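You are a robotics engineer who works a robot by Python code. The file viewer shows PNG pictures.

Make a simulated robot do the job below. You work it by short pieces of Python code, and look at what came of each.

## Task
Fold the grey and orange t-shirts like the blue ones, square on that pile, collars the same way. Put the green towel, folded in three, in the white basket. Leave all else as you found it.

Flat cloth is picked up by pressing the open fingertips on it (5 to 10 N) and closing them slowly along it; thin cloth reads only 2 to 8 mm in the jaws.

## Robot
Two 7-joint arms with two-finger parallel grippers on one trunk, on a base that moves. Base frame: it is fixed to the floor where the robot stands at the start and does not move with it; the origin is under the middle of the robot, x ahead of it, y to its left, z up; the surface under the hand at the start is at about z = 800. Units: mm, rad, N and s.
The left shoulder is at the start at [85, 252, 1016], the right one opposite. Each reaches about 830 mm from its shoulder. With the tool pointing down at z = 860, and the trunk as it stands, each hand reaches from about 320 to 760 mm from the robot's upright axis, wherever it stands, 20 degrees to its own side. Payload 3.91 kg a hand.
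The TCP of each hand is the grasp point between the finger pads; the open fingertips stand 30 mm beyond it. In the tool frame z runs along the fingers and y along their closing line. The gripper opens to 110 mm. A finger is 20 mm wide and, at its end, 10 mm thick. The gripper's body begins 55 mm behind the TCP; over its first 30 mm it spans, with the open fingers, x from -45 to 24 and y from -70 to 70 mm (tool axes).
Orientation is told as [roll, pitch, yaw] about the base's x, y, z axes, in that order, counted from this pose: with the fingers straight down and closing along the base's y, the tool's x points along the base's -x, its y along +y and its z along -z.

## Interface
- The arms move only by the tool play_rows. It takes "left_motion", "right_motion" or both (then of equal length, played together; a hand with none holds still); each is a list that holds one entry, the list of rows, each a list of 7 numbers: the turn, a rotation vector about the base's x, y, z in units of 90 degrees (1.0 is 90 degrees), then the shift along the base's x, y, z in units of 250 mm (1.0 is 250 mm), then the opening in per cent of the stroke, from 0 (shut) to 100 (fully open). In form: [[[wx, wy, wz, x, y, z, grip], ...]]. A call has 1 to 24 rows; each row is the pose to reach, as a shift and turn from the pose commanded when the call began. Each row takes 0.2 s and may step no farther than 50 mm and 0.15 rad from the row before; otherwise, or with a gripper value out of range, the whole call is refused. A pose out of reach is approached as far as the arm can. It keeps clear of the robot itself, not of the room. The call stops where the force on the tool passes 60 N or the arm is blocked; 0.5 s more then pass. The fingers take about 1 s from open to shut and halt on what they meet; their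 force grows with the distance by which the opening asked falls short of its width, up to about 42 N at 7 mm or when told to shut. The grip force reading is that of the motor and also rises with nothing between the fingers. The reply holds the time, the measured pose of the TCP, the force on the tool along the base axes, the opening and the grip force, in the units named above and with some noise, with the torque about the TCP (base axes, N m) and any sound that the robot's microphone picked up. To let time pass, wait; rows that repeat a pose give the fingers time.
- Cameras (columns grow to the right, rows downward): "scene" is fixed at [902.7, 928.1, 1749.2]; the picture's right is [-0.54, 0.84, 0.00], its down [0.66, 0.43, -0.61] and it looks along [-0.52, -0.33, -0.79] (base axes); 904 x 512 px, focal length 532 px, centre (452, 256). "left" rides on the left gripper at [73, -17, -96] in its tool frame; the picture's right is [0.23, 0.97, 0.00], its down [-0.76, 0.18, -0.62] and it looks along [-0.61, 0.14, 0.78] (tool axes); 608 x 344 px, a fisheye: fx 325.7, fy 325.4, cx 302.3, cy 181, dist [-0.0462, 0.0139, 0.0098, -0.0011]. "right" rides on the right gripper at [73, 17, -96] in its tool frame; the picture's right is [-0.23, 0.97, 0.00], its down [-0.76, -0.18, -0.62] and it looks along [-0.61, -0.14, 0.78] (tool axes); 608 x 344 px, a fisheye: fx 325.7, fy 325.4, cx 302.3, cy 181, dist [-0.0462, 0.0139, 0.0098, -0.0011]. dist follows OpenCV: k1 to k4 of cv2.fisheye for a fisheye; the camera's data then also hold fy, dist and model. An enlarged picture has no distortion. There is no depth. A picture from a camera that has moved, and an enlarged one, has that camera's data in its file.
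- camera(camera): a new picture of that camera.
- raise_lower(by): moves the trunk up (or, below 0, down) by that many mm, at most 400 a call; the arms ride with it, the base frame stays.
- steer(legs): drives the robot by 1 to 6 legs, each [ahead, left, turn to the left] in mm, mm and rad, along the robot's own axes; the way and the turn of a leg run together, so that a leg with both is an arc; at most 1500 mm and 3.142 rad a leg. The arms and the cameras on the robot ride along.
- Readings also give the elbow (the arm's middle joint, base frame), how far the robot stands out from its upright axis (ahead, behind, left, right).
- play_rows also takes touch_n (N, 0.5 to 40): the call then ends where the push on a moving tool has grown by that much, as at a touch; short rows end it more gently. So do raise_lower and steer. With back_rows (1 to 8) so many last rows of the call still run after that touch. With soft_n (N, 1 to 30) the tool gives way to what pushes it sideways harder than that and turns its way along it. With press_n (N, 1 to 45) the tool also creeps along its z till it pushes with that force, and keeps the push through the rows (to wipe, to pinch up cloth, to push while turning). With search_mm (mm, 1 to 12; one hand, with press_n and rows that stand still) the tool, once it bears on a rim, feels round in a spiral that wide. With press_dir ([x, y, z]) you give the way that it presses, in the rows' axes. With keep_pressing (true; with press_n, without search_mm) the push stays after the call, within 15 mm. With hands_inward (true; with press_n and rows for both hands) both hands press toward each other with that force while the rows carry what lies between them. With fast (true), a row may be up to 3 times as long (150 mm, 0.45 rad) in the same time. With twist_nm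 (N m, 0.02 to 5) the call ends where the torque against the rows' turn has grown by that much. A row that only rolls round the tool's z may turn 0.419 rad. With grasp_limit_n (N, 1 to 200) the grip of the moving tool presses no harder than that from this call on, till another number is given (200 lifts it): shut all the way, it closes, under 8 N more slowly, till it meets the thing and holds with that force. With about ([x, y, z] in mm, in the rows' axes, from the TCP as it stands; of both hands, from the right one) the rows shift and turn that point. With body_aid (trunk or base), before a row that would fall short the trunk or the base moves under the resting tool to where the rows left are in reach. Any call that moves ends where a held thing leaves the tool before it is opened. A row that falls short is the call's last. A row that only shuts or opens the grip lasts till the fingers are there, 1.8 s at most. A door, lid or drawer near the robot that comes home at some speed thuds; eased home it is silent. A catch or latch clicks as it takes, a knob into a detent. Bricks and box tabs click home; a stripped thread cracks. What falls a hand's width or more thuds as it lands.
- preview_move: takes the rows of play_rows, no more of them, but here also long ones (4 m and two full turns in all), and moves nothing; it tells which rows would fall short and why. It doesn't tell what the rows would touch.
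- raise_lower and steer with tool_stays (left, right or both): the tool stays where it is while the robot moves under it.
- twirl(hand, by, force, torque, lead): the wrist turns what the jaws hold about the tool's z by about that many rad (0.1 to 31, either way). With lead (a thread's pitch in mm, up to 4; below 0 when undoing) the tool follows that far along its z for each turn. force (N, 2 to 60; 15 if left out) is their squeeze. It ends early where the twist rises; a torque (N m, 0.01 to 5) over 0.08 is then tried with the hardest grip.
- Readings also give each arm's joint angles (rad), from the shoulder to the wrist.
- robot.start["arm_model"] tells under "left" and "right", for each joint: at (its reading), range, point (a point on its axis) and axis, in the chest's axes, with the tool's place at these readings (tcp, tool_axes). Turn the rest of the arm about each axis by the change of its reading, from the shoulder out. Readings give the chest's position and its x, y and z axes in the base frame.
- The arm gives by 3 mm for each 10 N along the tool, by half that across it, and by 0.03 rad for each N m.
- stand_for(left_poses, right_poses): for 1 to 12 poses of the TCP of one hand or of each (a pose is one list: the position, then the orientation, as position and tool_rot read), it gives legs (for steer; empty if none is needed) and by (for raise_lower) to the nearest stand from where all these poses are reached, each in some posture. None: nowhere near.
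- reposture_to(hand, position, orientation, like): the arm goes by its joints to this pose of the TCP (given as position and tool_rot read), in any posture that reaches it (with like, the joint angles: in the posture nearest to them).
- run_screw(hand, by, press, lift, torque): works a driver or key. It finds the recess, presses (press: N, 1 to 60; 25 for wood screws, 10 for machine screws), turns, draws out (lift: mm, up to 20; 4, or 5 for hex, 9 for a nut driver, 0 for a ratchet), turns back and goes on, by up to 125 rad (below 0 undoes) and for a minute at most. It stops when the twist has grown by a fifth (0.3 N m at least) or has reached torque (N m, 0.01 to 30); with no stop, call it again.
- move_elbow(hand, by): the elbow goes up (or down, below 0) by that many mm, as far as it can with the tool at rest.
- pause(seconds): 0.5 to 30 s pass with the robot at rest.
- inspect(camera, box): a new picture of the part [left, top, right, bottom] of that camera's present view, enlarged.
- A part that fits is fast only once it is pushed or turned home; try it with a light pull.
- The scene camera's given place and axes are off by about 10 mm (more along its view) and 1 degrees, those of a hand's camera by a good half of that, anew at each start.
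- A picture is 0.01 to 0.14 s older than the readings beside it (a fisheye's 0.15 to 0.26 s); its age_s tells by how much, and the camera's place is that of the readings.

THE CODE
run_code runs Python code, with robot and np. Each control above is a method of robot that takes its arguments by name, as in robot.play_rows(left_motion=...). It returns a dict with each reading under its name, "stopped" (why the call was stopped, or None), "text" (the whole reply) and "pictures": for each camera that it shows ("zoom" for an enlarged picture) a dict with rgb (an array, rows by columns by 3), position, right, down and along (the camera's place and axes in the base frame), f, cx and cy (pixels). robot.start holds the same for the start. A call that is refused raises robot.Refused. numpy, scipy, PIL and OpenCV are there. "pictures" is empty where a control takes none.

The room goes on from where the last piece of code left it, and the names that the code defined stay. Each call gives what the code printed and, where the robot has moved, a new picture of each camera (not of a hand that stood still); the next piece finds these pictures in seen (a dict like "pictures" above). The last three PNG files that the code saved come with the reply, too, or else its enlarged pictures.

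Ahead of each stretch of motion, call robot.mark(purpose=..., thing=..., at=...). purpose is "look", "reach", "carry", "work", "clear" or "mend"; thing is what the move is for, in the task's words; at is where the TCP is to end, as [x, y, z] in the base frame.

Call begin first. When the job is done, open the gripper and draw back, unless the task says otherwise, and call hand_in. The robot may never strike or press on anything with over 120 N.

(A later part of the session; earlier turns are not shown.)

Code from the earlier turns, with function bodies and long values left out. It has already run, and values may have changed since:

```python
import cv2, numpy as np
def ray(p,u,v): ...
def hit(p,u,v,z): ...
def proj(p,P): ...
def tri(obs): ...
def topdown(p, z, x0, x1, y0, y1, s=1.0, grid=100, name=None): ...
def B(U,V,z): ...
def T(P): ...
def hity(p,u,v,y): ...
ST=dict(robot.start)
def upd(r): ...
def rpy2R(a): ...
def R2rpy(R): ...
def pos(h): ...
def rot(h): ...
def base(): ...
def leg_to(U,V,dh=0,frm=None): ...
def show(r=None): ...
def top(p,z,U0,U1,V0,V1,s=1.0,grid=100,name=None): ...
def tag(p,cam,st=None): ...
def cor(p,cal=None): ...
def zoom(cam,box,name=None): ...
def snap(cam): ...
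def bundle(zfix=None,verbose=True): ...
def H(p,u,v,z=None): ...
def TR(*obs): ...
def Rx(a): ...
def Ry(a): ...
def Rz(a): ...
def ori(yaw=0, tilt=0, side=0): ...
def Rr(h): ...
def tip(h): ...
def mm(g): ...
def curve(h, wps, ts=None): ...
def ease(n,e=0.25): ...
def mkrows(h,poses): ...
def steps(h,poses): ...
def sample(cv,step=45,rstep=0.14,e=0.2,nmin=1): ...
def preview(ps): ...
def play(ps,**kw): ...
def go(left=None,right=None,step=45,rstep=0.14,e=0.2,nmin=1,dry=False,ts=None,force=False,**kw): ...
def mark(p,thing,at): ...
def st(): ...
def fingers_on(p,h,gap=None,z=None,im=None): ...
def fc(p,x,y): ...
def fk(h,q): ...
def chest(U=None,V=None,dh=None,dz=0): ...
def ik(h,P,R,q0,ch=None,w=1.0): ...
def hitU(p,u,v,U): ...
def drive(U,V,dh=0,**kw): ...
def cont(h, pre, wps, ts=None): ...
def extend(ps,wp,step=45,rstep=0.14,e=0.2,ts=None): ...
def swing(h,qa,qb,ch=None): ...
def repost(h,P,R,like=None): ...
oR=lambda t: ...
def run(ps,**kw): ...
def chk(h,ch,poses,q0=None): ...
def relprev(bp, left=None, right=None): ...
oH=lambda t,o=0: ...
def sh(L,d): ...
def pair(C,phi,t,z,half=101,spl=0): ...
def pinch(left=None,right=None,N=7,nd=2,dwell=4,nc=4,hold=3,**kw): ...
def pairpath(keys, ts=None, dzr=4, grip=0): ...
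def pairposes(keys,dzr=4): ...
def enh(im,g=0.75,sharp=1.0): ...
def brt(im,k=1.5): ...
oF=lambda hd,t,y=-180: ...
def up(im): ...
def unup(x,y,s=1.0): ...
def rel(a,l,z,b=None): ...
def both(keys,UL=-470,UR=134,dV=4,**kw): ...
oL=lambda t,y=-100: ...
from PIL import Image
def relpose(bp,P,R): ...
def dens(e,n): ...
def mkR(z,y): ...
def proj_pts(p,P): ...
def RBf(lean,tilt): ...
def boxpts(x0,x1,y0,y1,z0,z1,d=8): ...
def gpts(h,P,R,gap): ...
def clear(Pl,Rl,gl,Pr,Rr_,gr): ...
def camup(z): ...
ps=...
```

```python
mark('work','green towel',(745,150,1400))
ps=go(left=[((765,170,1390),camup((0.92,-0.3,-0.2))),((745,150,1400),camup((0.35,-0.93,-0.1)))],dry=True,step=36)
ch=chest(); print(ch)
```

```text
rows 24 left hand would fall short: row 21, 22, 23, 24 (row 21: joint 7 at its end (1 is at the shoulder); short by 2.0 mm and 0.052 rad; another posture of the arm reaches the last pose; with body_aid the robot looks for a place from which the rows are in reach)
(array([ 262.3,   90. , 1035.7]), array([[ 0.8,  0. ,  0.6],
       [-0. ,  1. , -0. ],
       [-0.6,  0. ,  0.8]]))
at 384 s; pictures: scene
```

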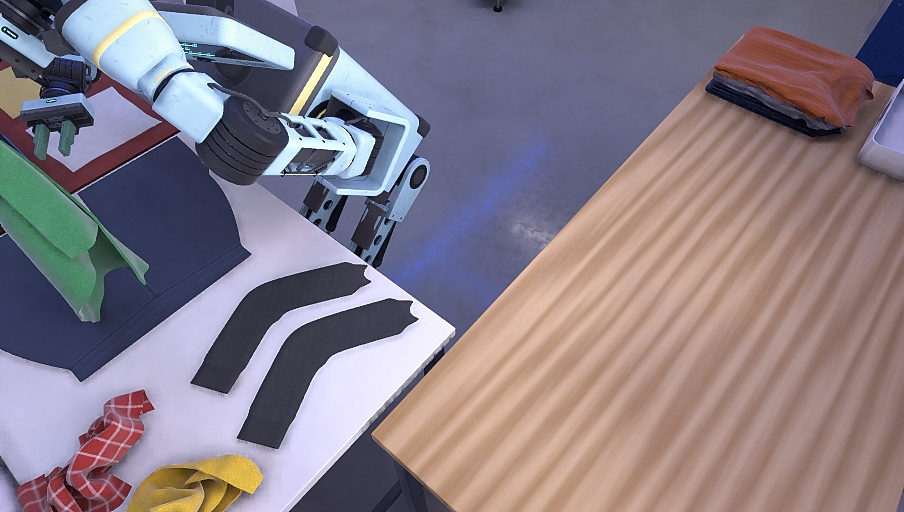

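```python
def trace(h,wps,every=3,ch=None):
    cv={h:curve(h,wps)}; ps=sample(cv,30,0.1,0,1); q=np.array(ST[h+'_joint angles']); out=[]
    for i,(P,R,g) in enumerate(ps[h]):
        q,e,el=ik(h,P,R,q,ch); out.append((q,e))
        if i%every==0 or i==len(ps[h])-1: print(i,np.round(P).tolist(),np.round(R[:,2],2).tolist(),np.round(q,2).tolist(),round(e,1),np.round(el))
    return q
print('CW'); trace('left',[((765,170,1390),camup((0.92,-0.3,-0.2))),((745,150,1400),camup((0.35,-0.93,-0.1))),((745,200,1300),camup((0.35,-0.8,-0.5)))],4)
print('flipped seeds')
for P,z in [((745,150,1400),(0.35,-0.93,-0.1)),((745,220,1300),(0.2,-0.85,-0.45)),((800,220,1050),(0.1,-0.75,-0.65)),((650,220,830),(0,-0.7,-0.7)),((800,220,830),(0,-0.7,-0.7))]:
    for seed in ([2.4,0.6,-1.3,1.5,-1.5,1.3,0.0],[2.4,0.6,-1.3,1.5,1.7,-1.3,2.7],[2.4,0.6,-1.3,1.5,1.7,-1.3,-2.7]):
        q,e,el=ik('left',P,camup(z),seed,None,0.3); print(P,np.round(q,2).tolist(),round(e,1),np.round(el))
```

```text
CW
0 [770.0, 180.0, 1334.0] [0.92, -0.0, -0.39] [2.87, 0.35, -1.21, 1.48, 1.1, -1.7, -0.64] 0.0 [ 523.  428. 1240.]
4 [770.0, 179.0, 1351.0] [0.95, -0.04, -0.31] [2.9, 0.39, -1.24, 1.51, 1.1, -1.62, -0.97] 0.0 [ 515.  438. 1244.]
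8 [769.0, 177.0, 1366.0] [0.96, -0.1, -0.25] [2.92, 0.42, -1.27, 1.53, 1.1, -1.52, -1.32] 0.0 [ 508.  449. 1246.]
12 [768.0, 175.0, 1378.0] [0.96, -0.18, -0.21] [2.94, 0.46, -1.28, 1.54, 1.14, -1.42, -1.68] 0.0 [ 502.  460. 1246.]
16 [766.0, 172.0, 1387.0] [0.94, -0.26, -0.2] [2.94, 0.48, -1.27, 1.53, 1.19, -1.34, -2.07] 0.0 [ 500.  468. 1244.]
20 [763.0, 167.0, 1393.0] [0.87, -0.46, -0.18] [2.87, 0.54, -1.19, 1.52, 1.33, -1.19, -2.42] 0.0 [ 505.  487. 1226.]
24 [752.0, 157.0, 1398.0] [0.66, -0.74, -0.14] [2.73, 0.58, -1.02, 1.45, 1.62, -1.05, -2.79] 0.0 [ 525.  499. 1192.]
28 [745.0, 150.0, 1400.0] [0.37, -0.92, -0.1] [2.42, 0.39, -0.51, 1.43, 1.57, -1.25, -2.97] 36.7 [ 581.  450. 1127.]
32 [745.0, 185.0, 1329.0] [0.35, -0.84, -0.42] [2.39, 0.38, -0.43, 1.45, 1.57, -1.64, -2.97] 44.5 [ 584.  450. 1119.]
33 [745.0, 200.0, 1300.0] [0.35, -0.8, -0.5] [2.35, 0.39, -0.42, 1.48, 1.57, -1.73, -2.97] 44.8 [ 586.  454. 1108.]
flipped seeds
(745, 150, 1400) [2.58, 0.5, -0.83, 1.25, -1.17, 1.1, -0.13] 0.0 [ 554.  479. 1163.]
(745, 150, 1400) [2.65, 0.55, -0.97, 1.25, 2.1, -1.03, 2.97] 0.0 [ 541.  490. 1175.]
(745, 150, 1400) [2.41, 0.38, -0.49, 1.44, 1.57, -1.26, -2.97] 40.8 [ 583.  447. 1125.]
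(745, 220, 1300) [2.56, 0.59, -0.88, 1.17, -1.03, 1.52, -0.35] 0.0 [ 545.  505. 1151.]
(745, 220, 1300) [2.59, 0.61, -0.96, 1.17, 2.17, -1.49, 2.77] 0.0 [ 539.  510. 1157.]
(745, 220, 1300) [2.26, 0.29, -0.16, 1.5, 1.57, -1.89, -2.97] 80.1 [ 600.  428. 1082.]
(800, 220, 1050) [2.18, 0.71, -1.05, 1.42, -1.11, 1.41, -0.63] 0.0 [ 554.  535. 1042.]
(800, 220, 1050) [2.22, 0.73, -1.12, 1.42, 2.08, -1.38, 2.49] 0.0 [ 551.  539. 1051.]
(800, 220, 1050) [1.89, 0.54, -0.53, 1.87, 1.57, -1.66, -2.97] 142.7 [574. 496. 968.]
(650, 220, 830) [1.88, 1.08, -1.35, 2.1, -1.23, 0.96, -0.71] 0.0 [462. 620. 978.]
(650, 220, 830) [1.92, 1.09, -1.4, 2.1, 1.93, -0.94, 2.43] 0.0 [462. 621. 985.]
(650, 220, 830) [2.79, 0.8, -2.54, 2.33, 1.25, -0.14, -2.97] 81.6 [ 500.  565. 1146.]
(800, 220, 830) [1.85, 0.73, -1.18, 1.44, -1.19, 1.23, -0.98] 0.0 [541. 540. 952.]
(800, 220, 830) [1.89, 0.74, -1.24, 1.44, 1.99, -1.2, 2.15] 0.0 [542. 543. 960.]
(800, 220, 830) [2.65, 0.53, -2.54, 1.44, 0.01, 0.81, -1.68] 0.0 [ 558.  492. 1138.]
at 384 s; pictures: none, as the robot has not moved
```

```python
def mkX(z,x):
    z=np.array(z,float); z/=np.linalg.norm(z); x=np.array(x,float); x-=z*(x@z); x/=np.linalg.norm(x); return np.c_[x,np.cross(z,x),z]
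W=[((765,178,1345),mkX((0.85,-0.15,-0.5),(-0.5,0,-0.85))),((750,172,1350),mkX((0.6,-0.55,-0.55),(-0.7,-0.7,0))),((730,165,1345),camup((0.2,-0.87,-0.45)))]
trace('left',W,4)
ps=go(left=W,dry=True,step=36)
```

```text
0 [770.0, 180.0, 1331.0] [0.91, -0.0, -0.42] [2.86, 0.34, -1.19, 1.46, 1.11, -1.74, -0.47] 0.0 [ 526.  423. 1238.]
4 [770.0, 180.0, 1336.0] [0.89, -0.02, -0.46] [2.84, 0.31, -1.12, 1.4, 1.11, -1.77, -0.14] 0.0 [ 531.  415. 1236.]
8 [768.0, 179.0, 1340.0] [0.87, -0.06, -0.49] [2.81, 0.29, -1.05, 1.35, 1.11, -1.8, 0.2] 0.0 [ 535.  410. 1232.]
12 [767.0, 179.0, 1343.0] [0.86, -0.11, -0.5] [2.78, 0.28, -0.98, 1.34, 1.1, -1.81, 0.55] 0.0 [ 541.  407. 1226.]
16 [765.0, 178.0, 1345.0] [0.84, -0.17, -0.52] [2.75, 0.27, -0.9, 1.32, 1.1, -1.83, 0.89] 0.0 [ 546.  405. 1219.]
20 [761.0, 176.0, 1348.0] [0.75, -0.28, -0.59] [2.73, 0.25, -0.79, 1.21, 1.18, -1.85, 1.16] 0.0 [ 549.  398. 1217.]
24 [755.0, 174.0, 1349.0] [0.67, -0.42, -0.61] [2.69, 0.24, -0.68, 1.17, 1.24, -1.85, 1.47] 0.0 [ 556.  399. 1208.]
28 [750.0, 172.0, 1350.0] [0.61, -0.56, -0.56] [2.62, 0.25, -0.57, 1.21, 1.29, -1.82, 1.81] 0.0 [ 566.  405. 1189.]
32 [745.0, 170.0, 1350.0] [0.48, -0.64, -0.6] [2.63, 0.21, -0.5, 1.07, 1.37, -1.87, 2.08] 0.0 [ 565.  394. 1195.]
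36 [739.0, 168.0, 1348.0] [0.35, -0.73, -0.58] [2.61, 0.19, -0.42, 0.99, 1.45, -1.88, 2.39] 0.0 [ 569.  390. 1189.]
40 [733.0, 166.0, 1346.0] [0.24, -0.83, -0.51] [2.54, 0.19, -0.33, 1.02, 1.52, -1.86, 2.75] 0.0 [ 579.  392. 1170.]
42 [730.0, 165.0, 1345.0] [0.2, -0.87, -0.45] [2.49, 0.2, -0.29, 1.06, 1.55, -1.83, 2.94] 0.0 [ 586.  394. 1155.]
rows 38 left hand would fall short: row 18, 19, 20, 21, 22, 23, 24 (row 18: joint 7 at its end (1 is at the shoulder); short by 0.0 mm and 0.925 rad; another posture of the arm reaches the last pose; with body_aid the robot looks for a place from which the rows are in reach)
at 387 s; pictures: scene
```

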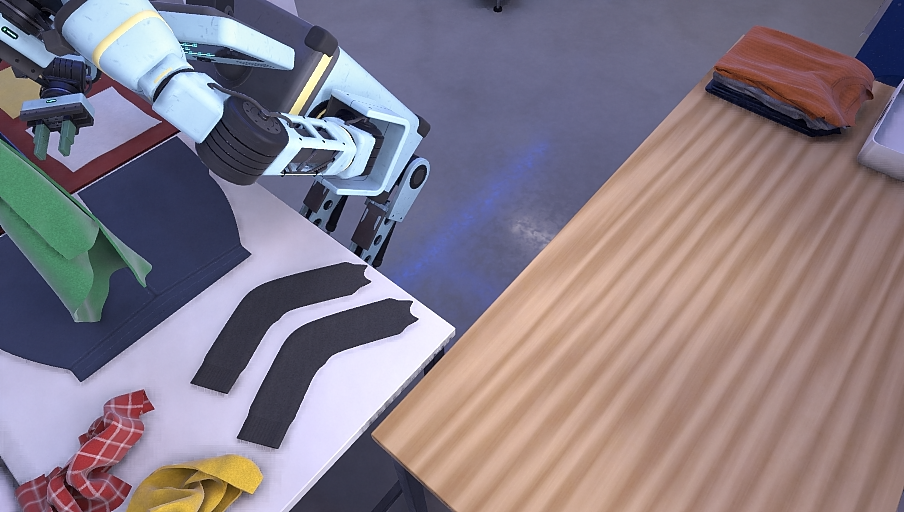

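```python
W=[((765,178,1345),mkX((0.85,-0.15,-0.5),(-0.5,0,-0.85))),((750,172,1350),mkX((0.6,-0.55,-0.55),(-0.7,-0.7,0))),((735,165,1348),mkX((0.25,-0.83,-0.5),(-0.2,-0.55,0.8)))]
ps=sample({'left':curve('left',W)},36,0.147,0.1,1); n=len(ps['left']); print(n)
run({'left':ps['left'][:n//2]}); run({'left':ps['left'][n//2:]}); print(st())
Zt=zoom('scene',[0,90,200,340],'/tmp/zt.png')
ZR=zoom('right',[130,0,400,220],'/tmp/zr.png')
```

```text
30
NOTE ["left joints allow a turn about the tool's z of: [4.014, -1.92]"]
NOTE ["left joints allow a turn about the tool's z of: [5.585, -0.349]"]
left tip [ 734.8  164.7 1348.3] z [0.25, -0.83, -0.5] y [-0.95, -0.1, -0.31] F [ 0.2 -0.1  0. ] gap 3.6 gf 41.5 q [2.54, 0.19, -0.33, 1.02, 1.51, -1.85, 2.6] elb [ 579.  391. 1170.]
right tip [ 689.9  -50.2 1059.4] z [0.58, 0.8, -0.13] y [0.81, -0.59, 0.0] F [ 1.2 -0.5 -2.1] gap 31.7 gf 0.0 q [2.37, 1.3, -1.56, 2.36, -1.82, 0.26, 0.44] elb [ 386. -477. 1048.]
base [194.7  89.5 -90.7] chest [ 262.2   89.9 1035.8] t 393.5 trunk [-285.0, 230.0]
None
at 394 s; pictures: scene, left, zt.png, zr.png
```

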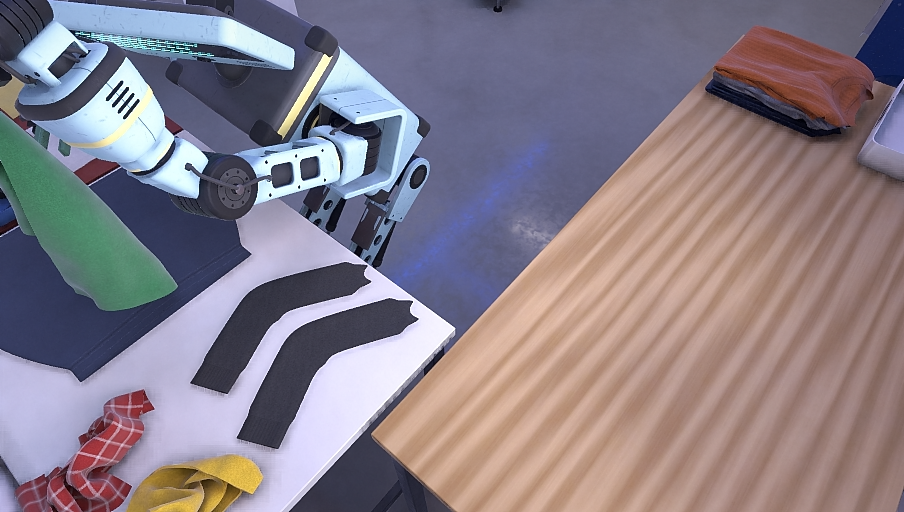

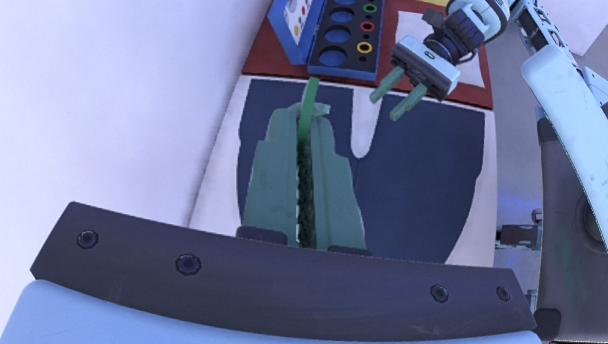

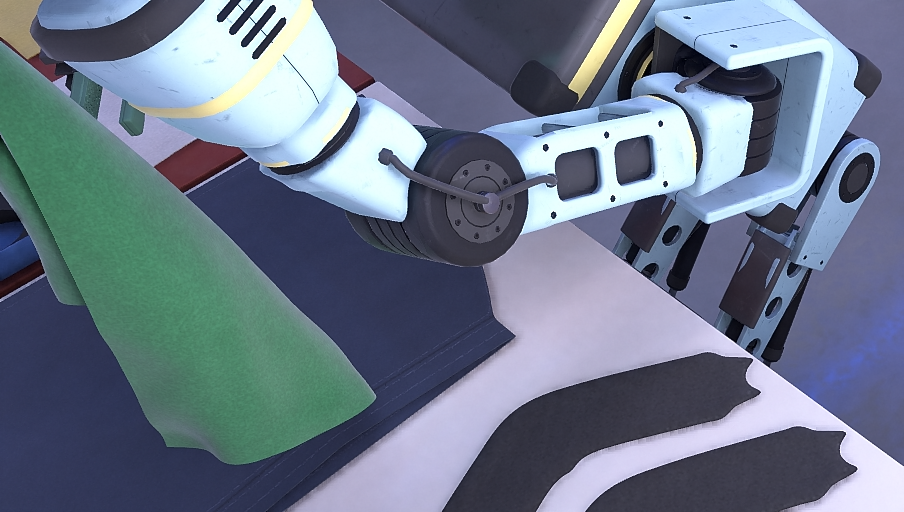

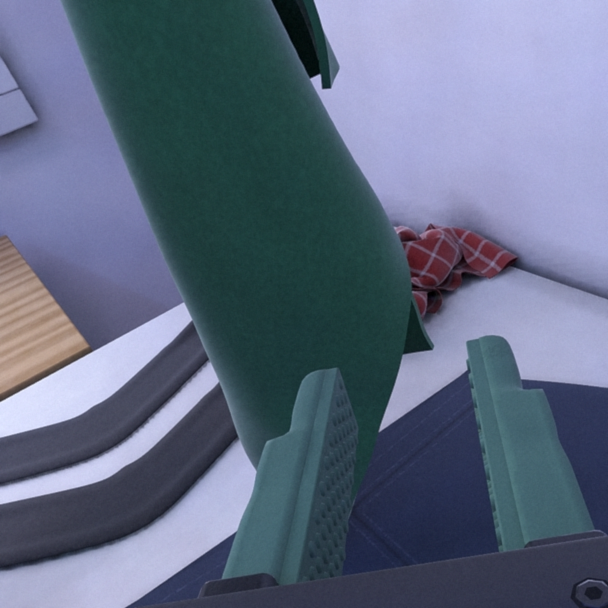

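```python
Zt=zoom('scene',[0,150,110,280],'/tmp/zt.png')
ZR=zoom('right',[190,0,340,60],'/tmp/zr.png')
ZR2=zoom('right',[130,0,400,220],'/tmp/zr2.png')
```

```text
at 398 s; pictures: zt.png, zr.png, zr2.png
```

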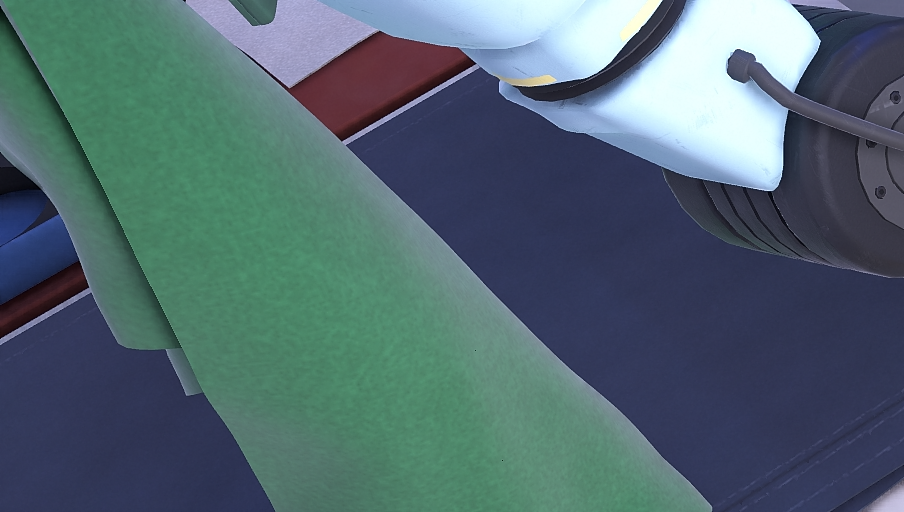

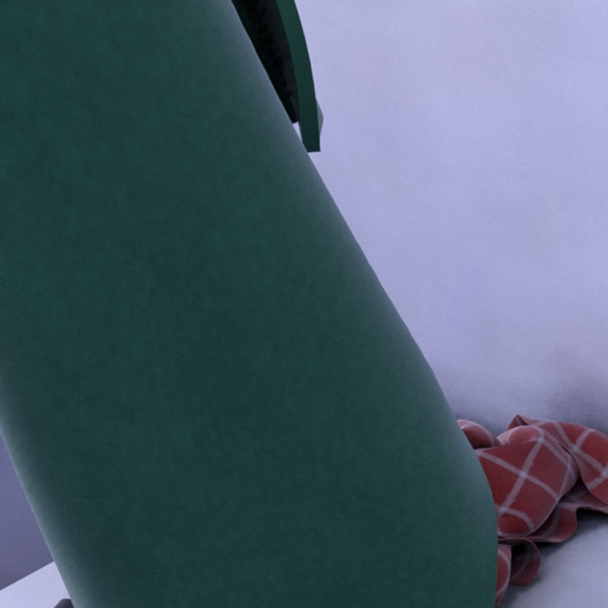

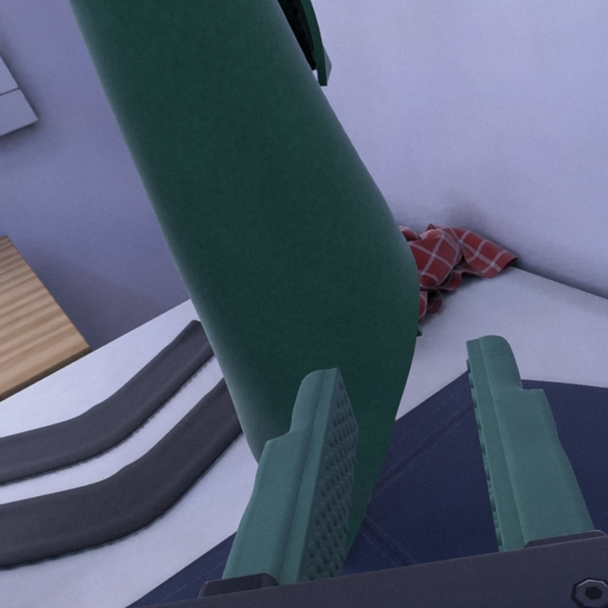

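```python
print(TR((ZR,314,151),(Zt,122,345)),TR((ZR,314,151),(Zt,178,348)),TR((ZR,296,122),(Zt,122,345)),TR((ZR,314,151),(Zt,188,394)))
for z in (1100,1080,1060,1040,1020): print(z,np.round(H(ZR,314,151,z)),np.round(H(Zt,122,345,z)))
print(T(cor(ZR)['position']))
ZRu=zoom('right',[150,0,330,10],'/tmp/zr.png')
Lc=snap('left'); ZL=zoom('left',[240,40,380,170],'/tmp/zl.png')
```

```text
(array([ 805.5,  168.2, 1083.2]), array([2., 2.])) (array([ 799.2,  173.1, 1078.7]), array([6.9, 6.9])) (array([ 805.8,  175.8, 1089.4]), array([1.3, 1.3])) (array([ 808.6,  193.3, 1074.2]), array([8., 8.]))
1100 [ 758.   81. 1100.] [ 806.  188. 1100.]
1080 [ 810.  180. 1080.] [ 807.  162. 1080.]
1060 [ 861.  279. 1060.] [ 808.  136. 1060.]
1040 [ 913.  377. 1040.] [ 809.  110. 1040.]
1020 [ 964.  476. 1020.] [ 810.   83. 1020.]
[ 632.7 -159.9 1148.8]
at 401 s; pictures: zr.png, zl.png
```

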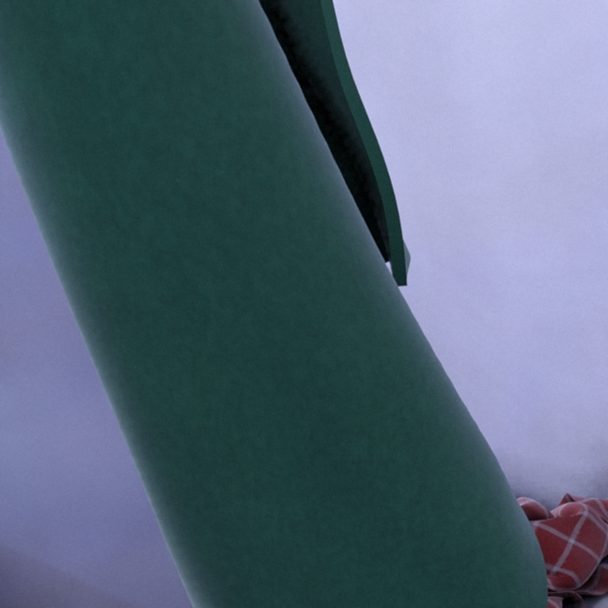

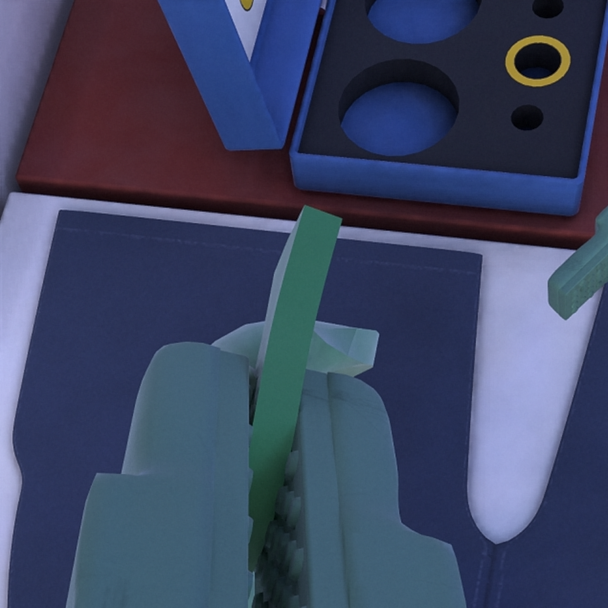

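```python
mark('reach','green towel corner',(785,140,1115))
ZRa=ZRu
go(right=[((778,35,1105),camup((0.2,0.98,-0.03)),mm(34))]); print(st())
ZR=zoom('right',[200,0,400,150],'/tmp/zr.png')
Zt=zoom('scene',[0,150,110,280],'/tmp/zt.png')
```

```text
NOTE ["right joints allow a turn about the tool's z of: [5.061, -2.443]"]
left tip [ 735.1  165.1 1348.5] z [0.25, -0.83, -0.5] y [-0.95, -0.1, -0.31] F [ 0.1 -0.1  0. ] gap 3.6 gf 42.6 q [2.54, 0.19, -0.33, 1.02, 1.51, -1.85, 2.59] elb [ 579.  391. 1170.]
right tip [ 778.3   35.7 1104.1] z [0.2, 0.98, -0.03] y [0.98, -0.2, 0.0] F [ 1.5 -0.6 -2.6] gap 34.9 gf 0.1 q [2.0, 0.77, -1.07, 1.7, -0.72, 0.65, -0.84] elb [ 529. -378.  995.]
base [194.8  89.5 -90.7] chest [ 262.3   89.9 1035.8] t 402.8 trunk [-285.0, 230.0]
None
at 403 s; pictures: scene, right, zr.png, zt.png
```

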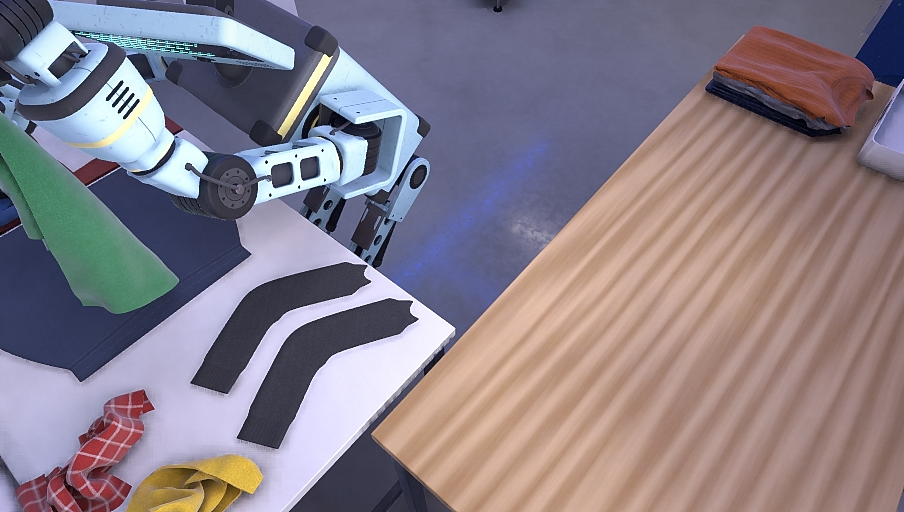

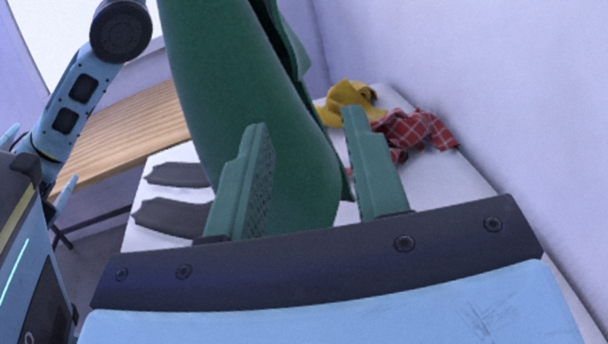

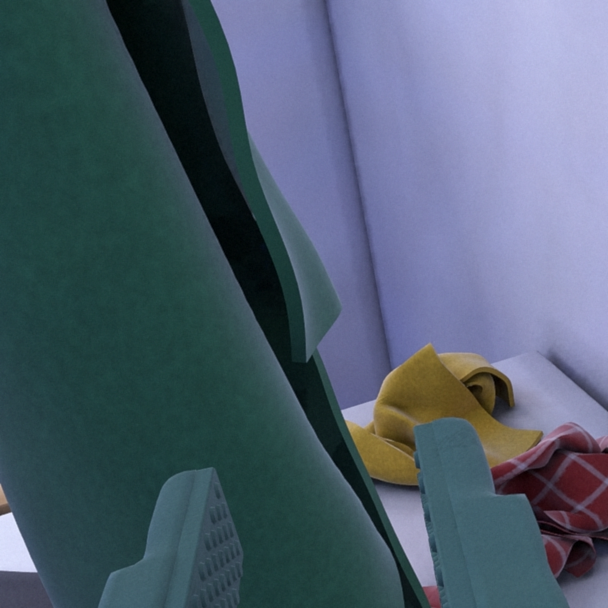

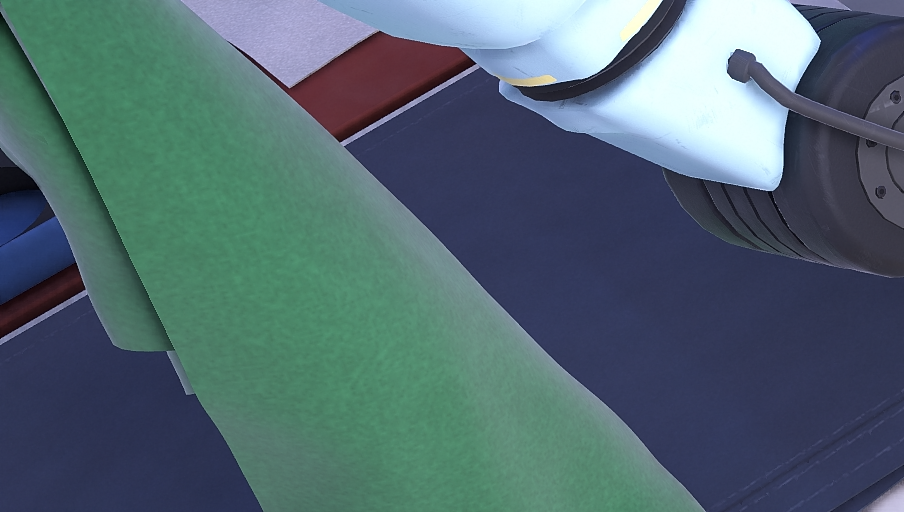

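```python
print('F',TR((ZRa,400,285),(ZR,299,361)))
print('fold',TR((ZRa,410,258),(ZR,341,308)),TR((Zt,116,346),(ZR,341,308)))
eA=dens(np.array([(400,283),(395,240),(385,190),(368,140),(345,85),(333,40),(326,0)],float),120)
for u,v in [(297,340),(293,300),(280,260),(262,215),(245,170),(235,110),(222,50)]:
    rs=[TR((ZR,u,v),(ZRa,a,b)) for a,b in eA]; e=np.array([r[1].max() for r in rs]); i=e.argmin(); print((u,v),i,np.round(rs[i][0]),round(e[i],1))
P=[snap('right') for _ in range(1)]
ZRb=zoom('right',[200,0,400,150],'/tmp/zr.png')
```

```text
F (array([ 786.9,  138.5, 1087.5]), array([1.2, 1.2]))
fold (array([ 805.7,  163.4, 1089.2]), array([0.4, 0.4])) (array([ 807.8,  169.8, 1086.6]), array([1., 1.]))
(297, 340) 4 [ 789.  142. 1091.] 0.1
(293, 300) 23 [ 790.  140. 1103.] 0.0
(280, 260) 43 [ 789.  137. 1115.] 0.1
(262, 215) 64 [ 787.  136. 1127.] 0.1
(245, 170) 85 [ 786.  137. 1138.] 0.1
(235, 110) 112 [ 787.  138. 1151.] 0.0
(222, 50) 119 [ 789.  142. 1159.] 4.3
at 404 s; pictures: zr.png
```

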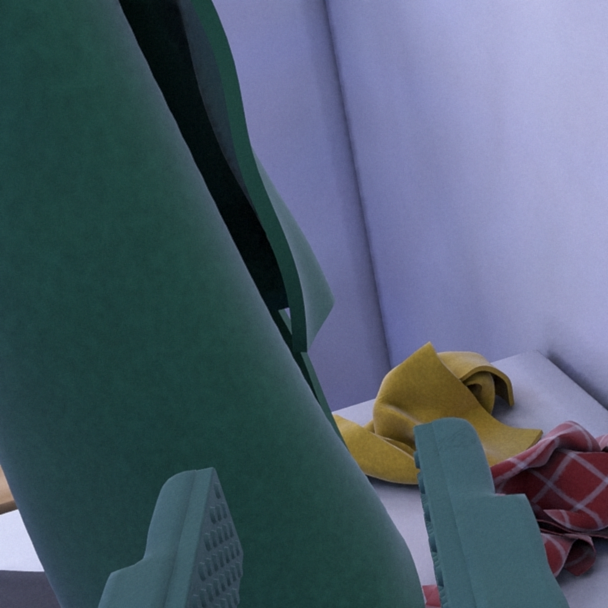

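```python
RF=camup((0.35,0.94,-0.02)); GF=np.array([800,157,1113.])
go(right=[(GF-62*RF[:,2]+[3,0,0],RF,mm(28)),(GF-25*RF[:,2]+[2,0,0],RF,mm(28)),(GF,RF,mm(28))],step=22); print(st())
ZR=zoom('right',[200,20,400,200],'/tmp/zr.png')
```

```text
NOTE ["right joints allow a turn about the tool's z of: [5.411, -2.793]"]
left tip [ 734.8  165.  1348.7] z [0.25, -0.83, -0.5] y [-0.95, -0.1, -0.31] F [ 0.  -0.2 -0.1] gap 3.6 gf 42.3 q [2.54, 0.19, -0.33, 1.02, 1.51, -1.85, 2.59] elb [ 579.  391. 1170.]
right tip [ 799.7  156.3 1113.4] z [0.35, 0.94, -0.02] y [0.94, -0.35, -0.0] F [ 1.3 -0.6 -2.3] gap 27.7 gf 0.1 q [2.32, 0.55, -1.49, 1.69, -1.04, 0.18, -0.38] elb [ 570. -313. 1071.]
base [194.7  89.5 -90.7] chest [ 262.2   89.9 1035.8] t 405.8 trunk [-285.0, 230.0]
None
at 406 s; pictures: scene, right, zr.png
```

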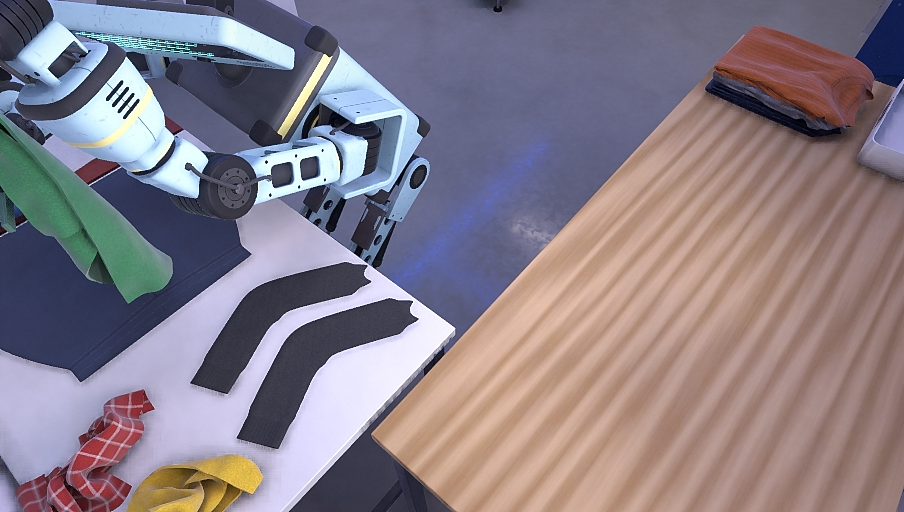

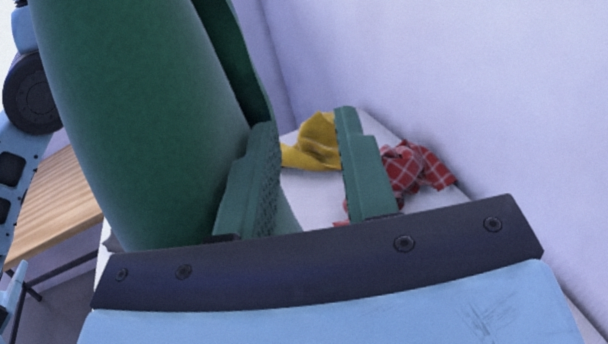

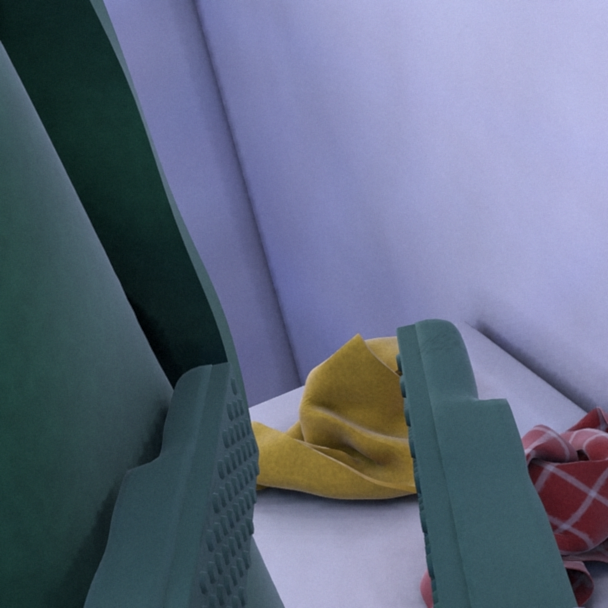

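```python
Zt=zoom('scene',[0,140,130,290],'/tmp/zt.png')
ZR=zoom('right',[200,20,400,200],'/tmp/zr.png')
ZR2=zoom('right',[100,0,400,200],'/tmp/zr2.png')
```

```text
at 410 s; pictures: zt.png, zr.png, zr2.png
```

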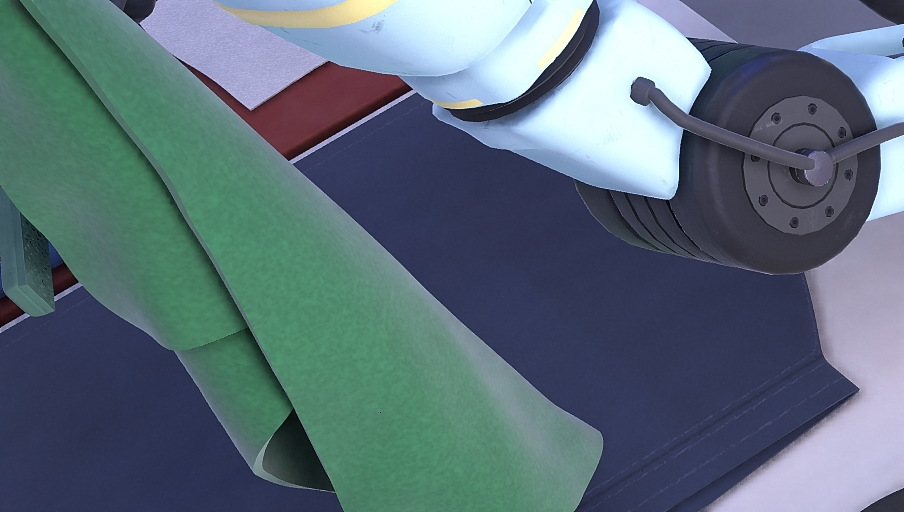

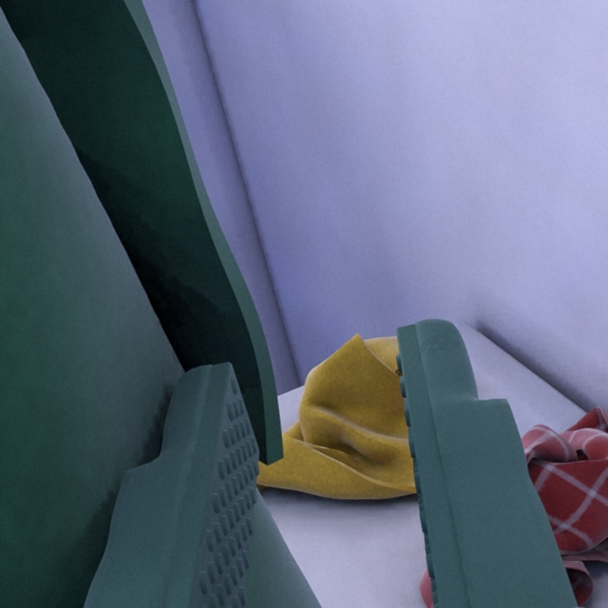

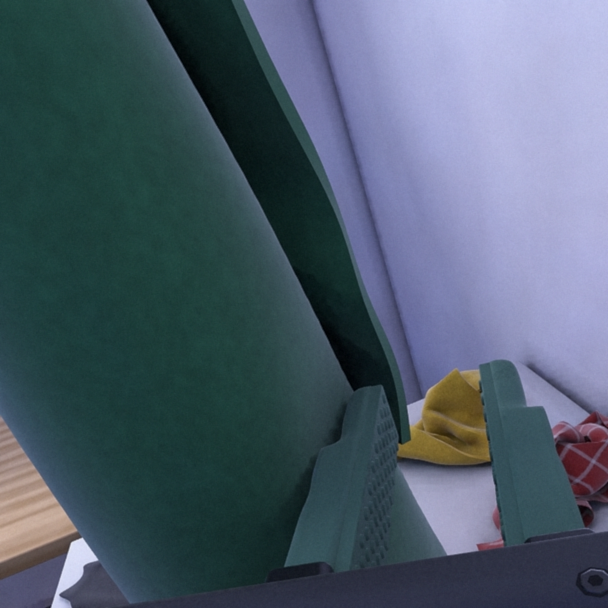

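```python
for z in (1095,1090,1085): print(z,np.round(H(ZR,275,461,z),1))
sil=dens(np.array([(0,185),(40,232),(78,283),(100,303),(135,324),(158,344),(176,351),(215,342),(247,329)],float),80)
rs=[TR((ZR,275,461),(Zt,a,b)) for a,b in sil]; e=np.array([r[1].max() for r in rs])
for i in range(0,80,4): print(np.round(sil[i]),np.round(rs[i][0]),round(e[i],1))
print('low edge in scene',[np.round(H(Zt,u,v,1088)) for u,v in [(135,324),(158,344),(176,351),(215,342),(247,329)]])
print('cam',T(cor(ZR)['position']), ZR['f'])
```

```text
1095 [ 789.3  167.5 1095. ]
1090 [ 790.2  174.9 1090. ]
1085 [ 791.2  182.2 1085. ]
[  0. 185.] [ 789.  110. 1135.] 7.7
[ 11. 197.] [ 790.  116. 1131.] 7.5
[ 21. 210.] [ 790.  122. 1127.] 7.2
[ 32. 222.] [ 791.  127. 1123.] 7.0
[ 42. 235.] [ 791.  133. 1119.] 6.8
[ 52. 248.] [ 792.  139. 1115.] 6.8
[ 61. 261.] [ 793.  145. 1111.] 6.8
[ 71. 274.] [ 794.  151. 1107.] 6.8
[ 81. 286.] [ 794.  157. 1103.] 6.6
[ 93. 297.] [ 795.  162. 1099.] 6.0
[106. 307.] [ 794.  168. 1095.] 5.1
[120. 315.] [ 794.  173. 1092.] 3.9
[134. 323.] [ 793.  178. 1088.] 2.6
[146. 334.] [ 793.  183. 1084.] 1.9
[159. 344.] [ 793.  189. 1081.] 1.1
[174. 350.] [ 792.  193. 1077.] 0.6
[189. 348.] [ 790.  195. 1076.] 3.4
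[205. 344.] [ 787.  197. 1075.] 6.4
[221. 340.] [ 784.  198. 1074.] 9.5
[236. 334.] [ 781.  199. 1073.] 12.7
low edge in scene [array([ 796.,  178., 1088.]), array([ 794.,  198., 1088.]), array([ 791.,  208., 1088.]), array([ 777.,  217., 1088.]), array([ 764.,  220., 1088.])]
cam [ 770.4   27.7 1189.9] 860.2
at 410 s; pictures: none, as the robot has not moved
```

```python
RF=camup((-0.08,1.0,-0.02)); GF=np.array([800,163,1113.])
go(right=[(GF,RF,mm(30))],rstep=0.07); print(st())
ZR=zoom('right',[200,20,400,200],'/tmp/zr.png')
Zt=zoom('scene',[0,140,130,290],'/tmp/zt.png')
```

```text
NOTE ["right joints allow a turn about the tool's z of: [4.887, -2.094]"]
left tip [ 734.8  164.9 1348.7] z [0.25, -0.83, -0.5] y [-0.95, -0.1, -0.31] F [-0.1 -0.1 -0.2] gap 3.6 gf 41.9 q [2.54, 0.19, -0.33, 1.02, 1.51, -1.85, 2.59] elb [ 579.  391. 1170.]
right tip [ 800.   163.2 1112.6] z [-0.08, 1.0, -0.02] y [1.0, 0.08, 0.0] F [ 1.7 -0.8 -2.6] gap 31.0 gf 0.1 q [2.03, 0.29, -0.99, 1.21, -0.71, 0.95, -1.01] elb [ 600. -237.  995.]
base [194.7  89.5 -90.7] chest [ 262.2   89.9 1035.8] t 412.9 trunk [-285.0, 230.0]
None
at 413 s; pictures: scene, right, zr.png, zt.png
```

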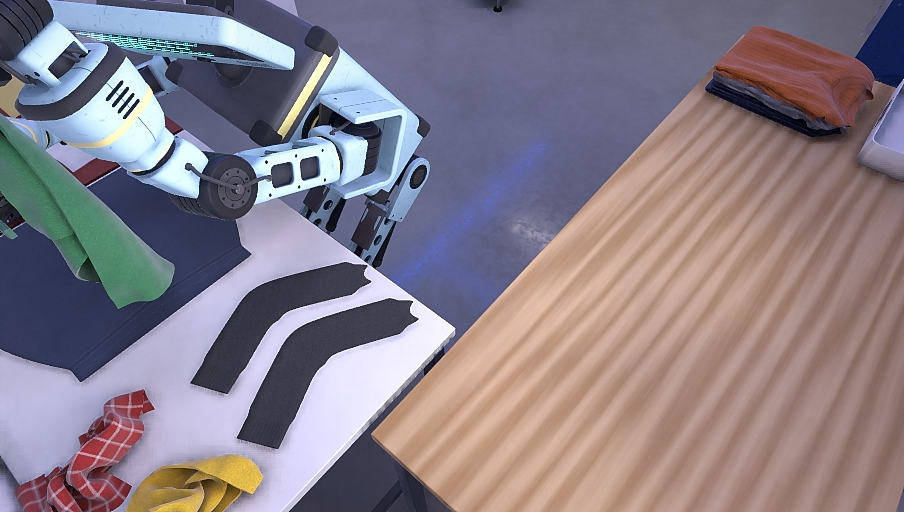

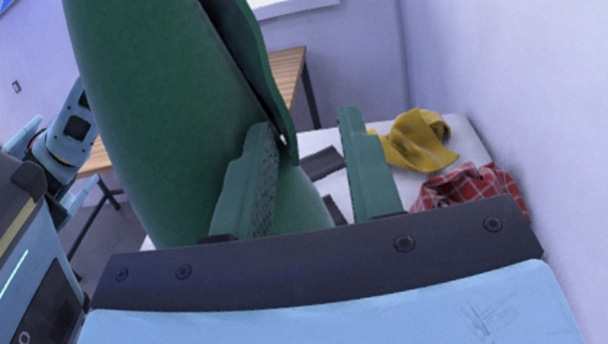

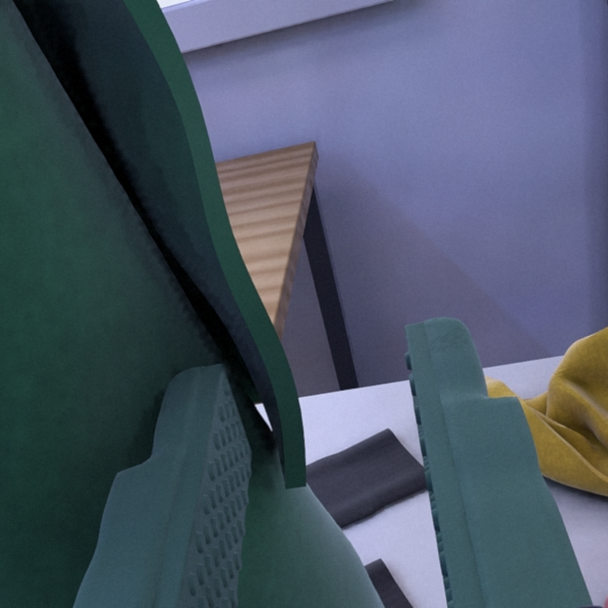

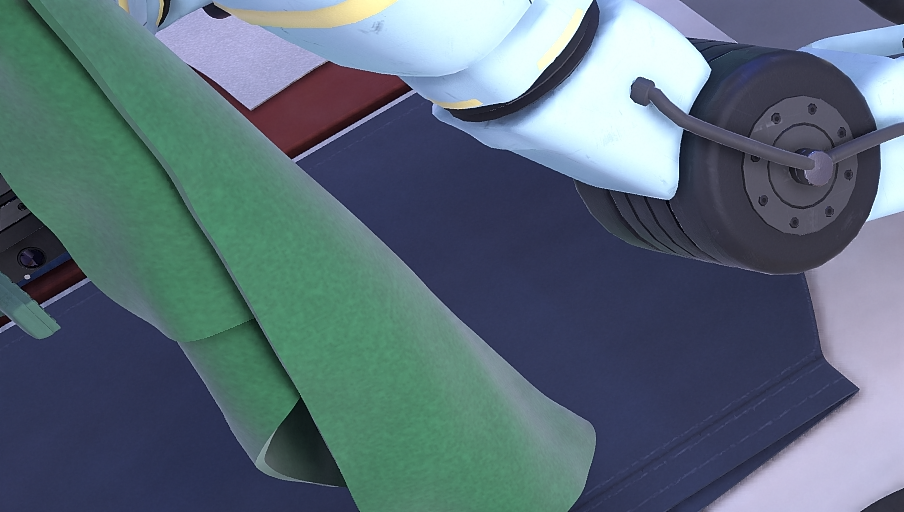

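```python
for z in (1095,1090,1085): print(z,np.round(H(ZR,295,487,z),1))
sil=dens(np.array([(0,178),(45,228),(85,280),(110,300),(140,318),(165,336),(185,343),(220,333),(254,320)],float),80)
rs=[TR((ZR,295,487),(Zt,a,b)) for a,b in sil]; e=np.array([r[1].max() for r in rs])
for i in range(20,64,4): print(np.round(sil[i]),np.round(rs[i][0]),round(e[i],1))
print('low edge in scene',[np.round(H(Zt,u,v,1088)) for u,v in [(110,300),(140,318),(165,336),(185,343),(220,333),(254,320)]])
print('outer fingertip by scene',np.round(H(Zt,50,332,1113)), 'true', tip('right')+20.5*Rr('right')[:,1])
ZRz=zoom('right',[240,90,330,190],'/tmp/zr.png')
```

```text
1095 [ 791.1  158.4 1095. ]
1090 [ 789.1  165.1 1090. ]
1085 [ 787.1  171.8 1085. ]
[ 54. 240.] [ 797.  133. 1114.] 1.3
[ 64. 253.] [ 797.  138. 1110.] 0.1
[ 74. 266.] [ 797.  144. 1106.] 1.1
[ 84. 279.] [ 796.  149. 1102.] 2.2
[ 97. 289.] [ 795.  155. 1098.] 2.6
[110. 300.] [ 794.  160. 1094.] 3.0
[124. 308.] [ 792.  165. 1090.] 2.9
[138. 317.] [ 790.  170. 1086.] 2.7
[151. 326.] [ 789.  176. 1082.] 2.8
[165. 336.] [ 787.  181. 1078.] 3.0
[180. 341.] [ 785.  186. 1074.] 2.2
low edge in scene [array([ 797.,  154., 1088.]), array([ 793.,  176., 1088.]), array([ 790.,  195., 1088.]), array([ 786.,  207., 1088.]), array([ 773.,  213., 1088.]), array([ 759.,  218., 1088.])]
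outer fingertip by scene [ 822.  186. 1113.] true [ 820.4  164.9 1112.6]
at 414 s; pictures: zr.png
```

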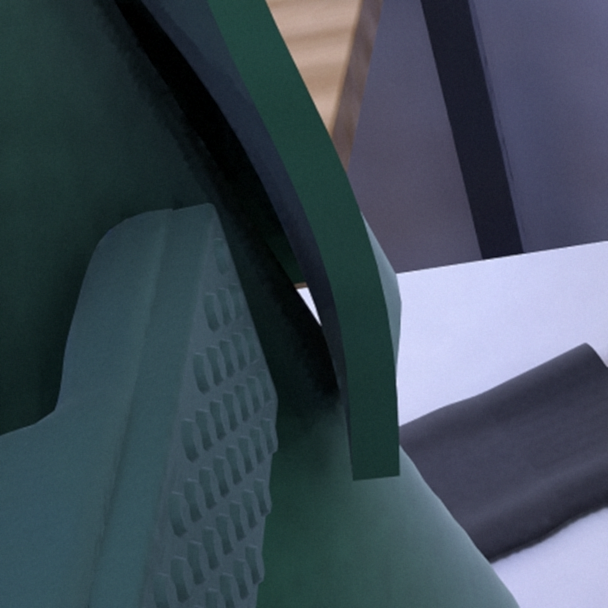

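```python
mark('mend','green towel corner',(796,160,1150))
RF=camup((0.03,1.0,-0.02))
go(right=[((802,132,1122),RF,mm(30)),((795,112,1152),RF,mm(30))],step=14); print(st())
ZR=zoom('right',[200,0,400,180]); Image.fromarray(ZR['rgb']).save('/tmp/zr.png')
```

```text
NOTE ["right joints allow a turn about the tool's z of: [4.887, -2.269]"]
left tip [ 735.   165.1 1348.5] z [0.25, -0.83, -0.5] y [-0.95, -0.1, -0.31] F [-0.1 -0.2 -0.1] gap 3.6 gf 41.5 q [2.54, 0.19, -0.33, 1.02, 1.51, -1.85, 2.59] elb [ 579.  391. 1170.]
right tip [ 795.8  112.5 1152.5] z [0.03, 1.0, -0.02] y [1.0, -0.03, -0.01] F [ 1.5 -0.4 -2.4] gap 31.0 gf 0.1 q [2.08, 0.45, -0.99, 1.37, -0.75, 0.86, -0.84] elb [ 584. -288. 1013.]
base [194.8  89.5 -90.7] chest [ 262.3   89.9 1035.8] t 416.1 trunk [-285.0, 230.0]
None
at 416 s; pictures: scene, right, zr.png
```

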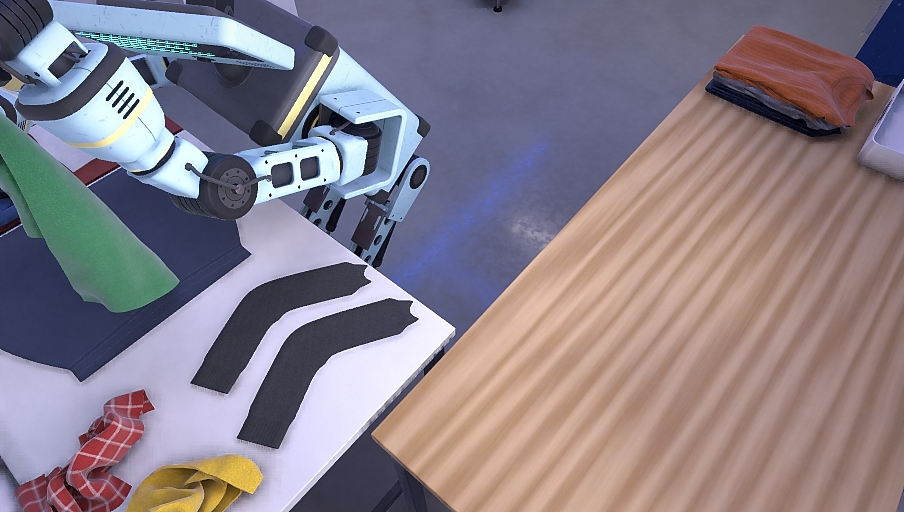

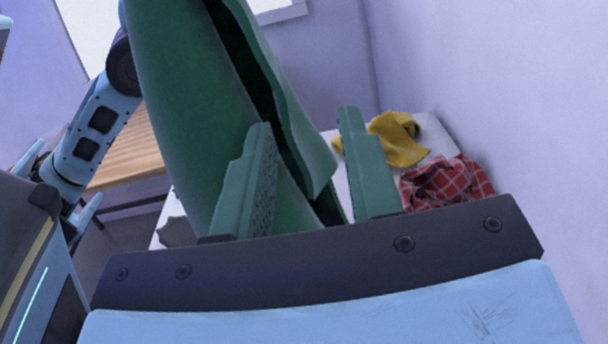

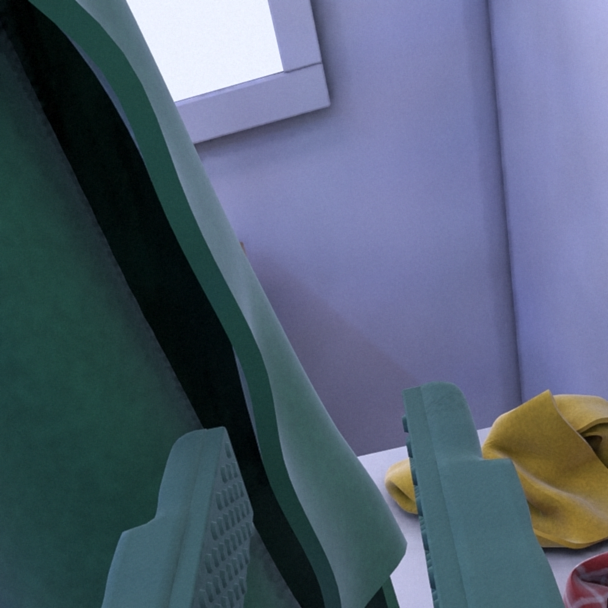

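```python
ZR=zoom('right',[200,0,400,180]); im=ZR['rgb'].copy()
R=Rr('right'); G=np.array([795,140,1152.])
for sg in(1,-1):
    C=[G+R@np.array([x,sg*y,0]) for x,y in((10,15),(-10,15),(-10,25),(10,25))]
    cv2.polylines(im,[np.round(proj_pts(ZR,C)).astype(np.int32)],True,(255,255,0),1)
for u,v in proj_pts(ZR,[(788,140,1088),(790,140,1103),(789,137,1115),(787,136,1127),(786,137,1138),(787,138,1151)]): cv2.circle(im,(int(u),int(v)),3,(255,0,0),-1)
Image.fromarray(im).save('/tmp/zr.png')
Zt=zoom('scene',[0,140,130,290],'/tmp/zt.png')
```

```text
at 418 s; pictures: zr.png, zt.png
```

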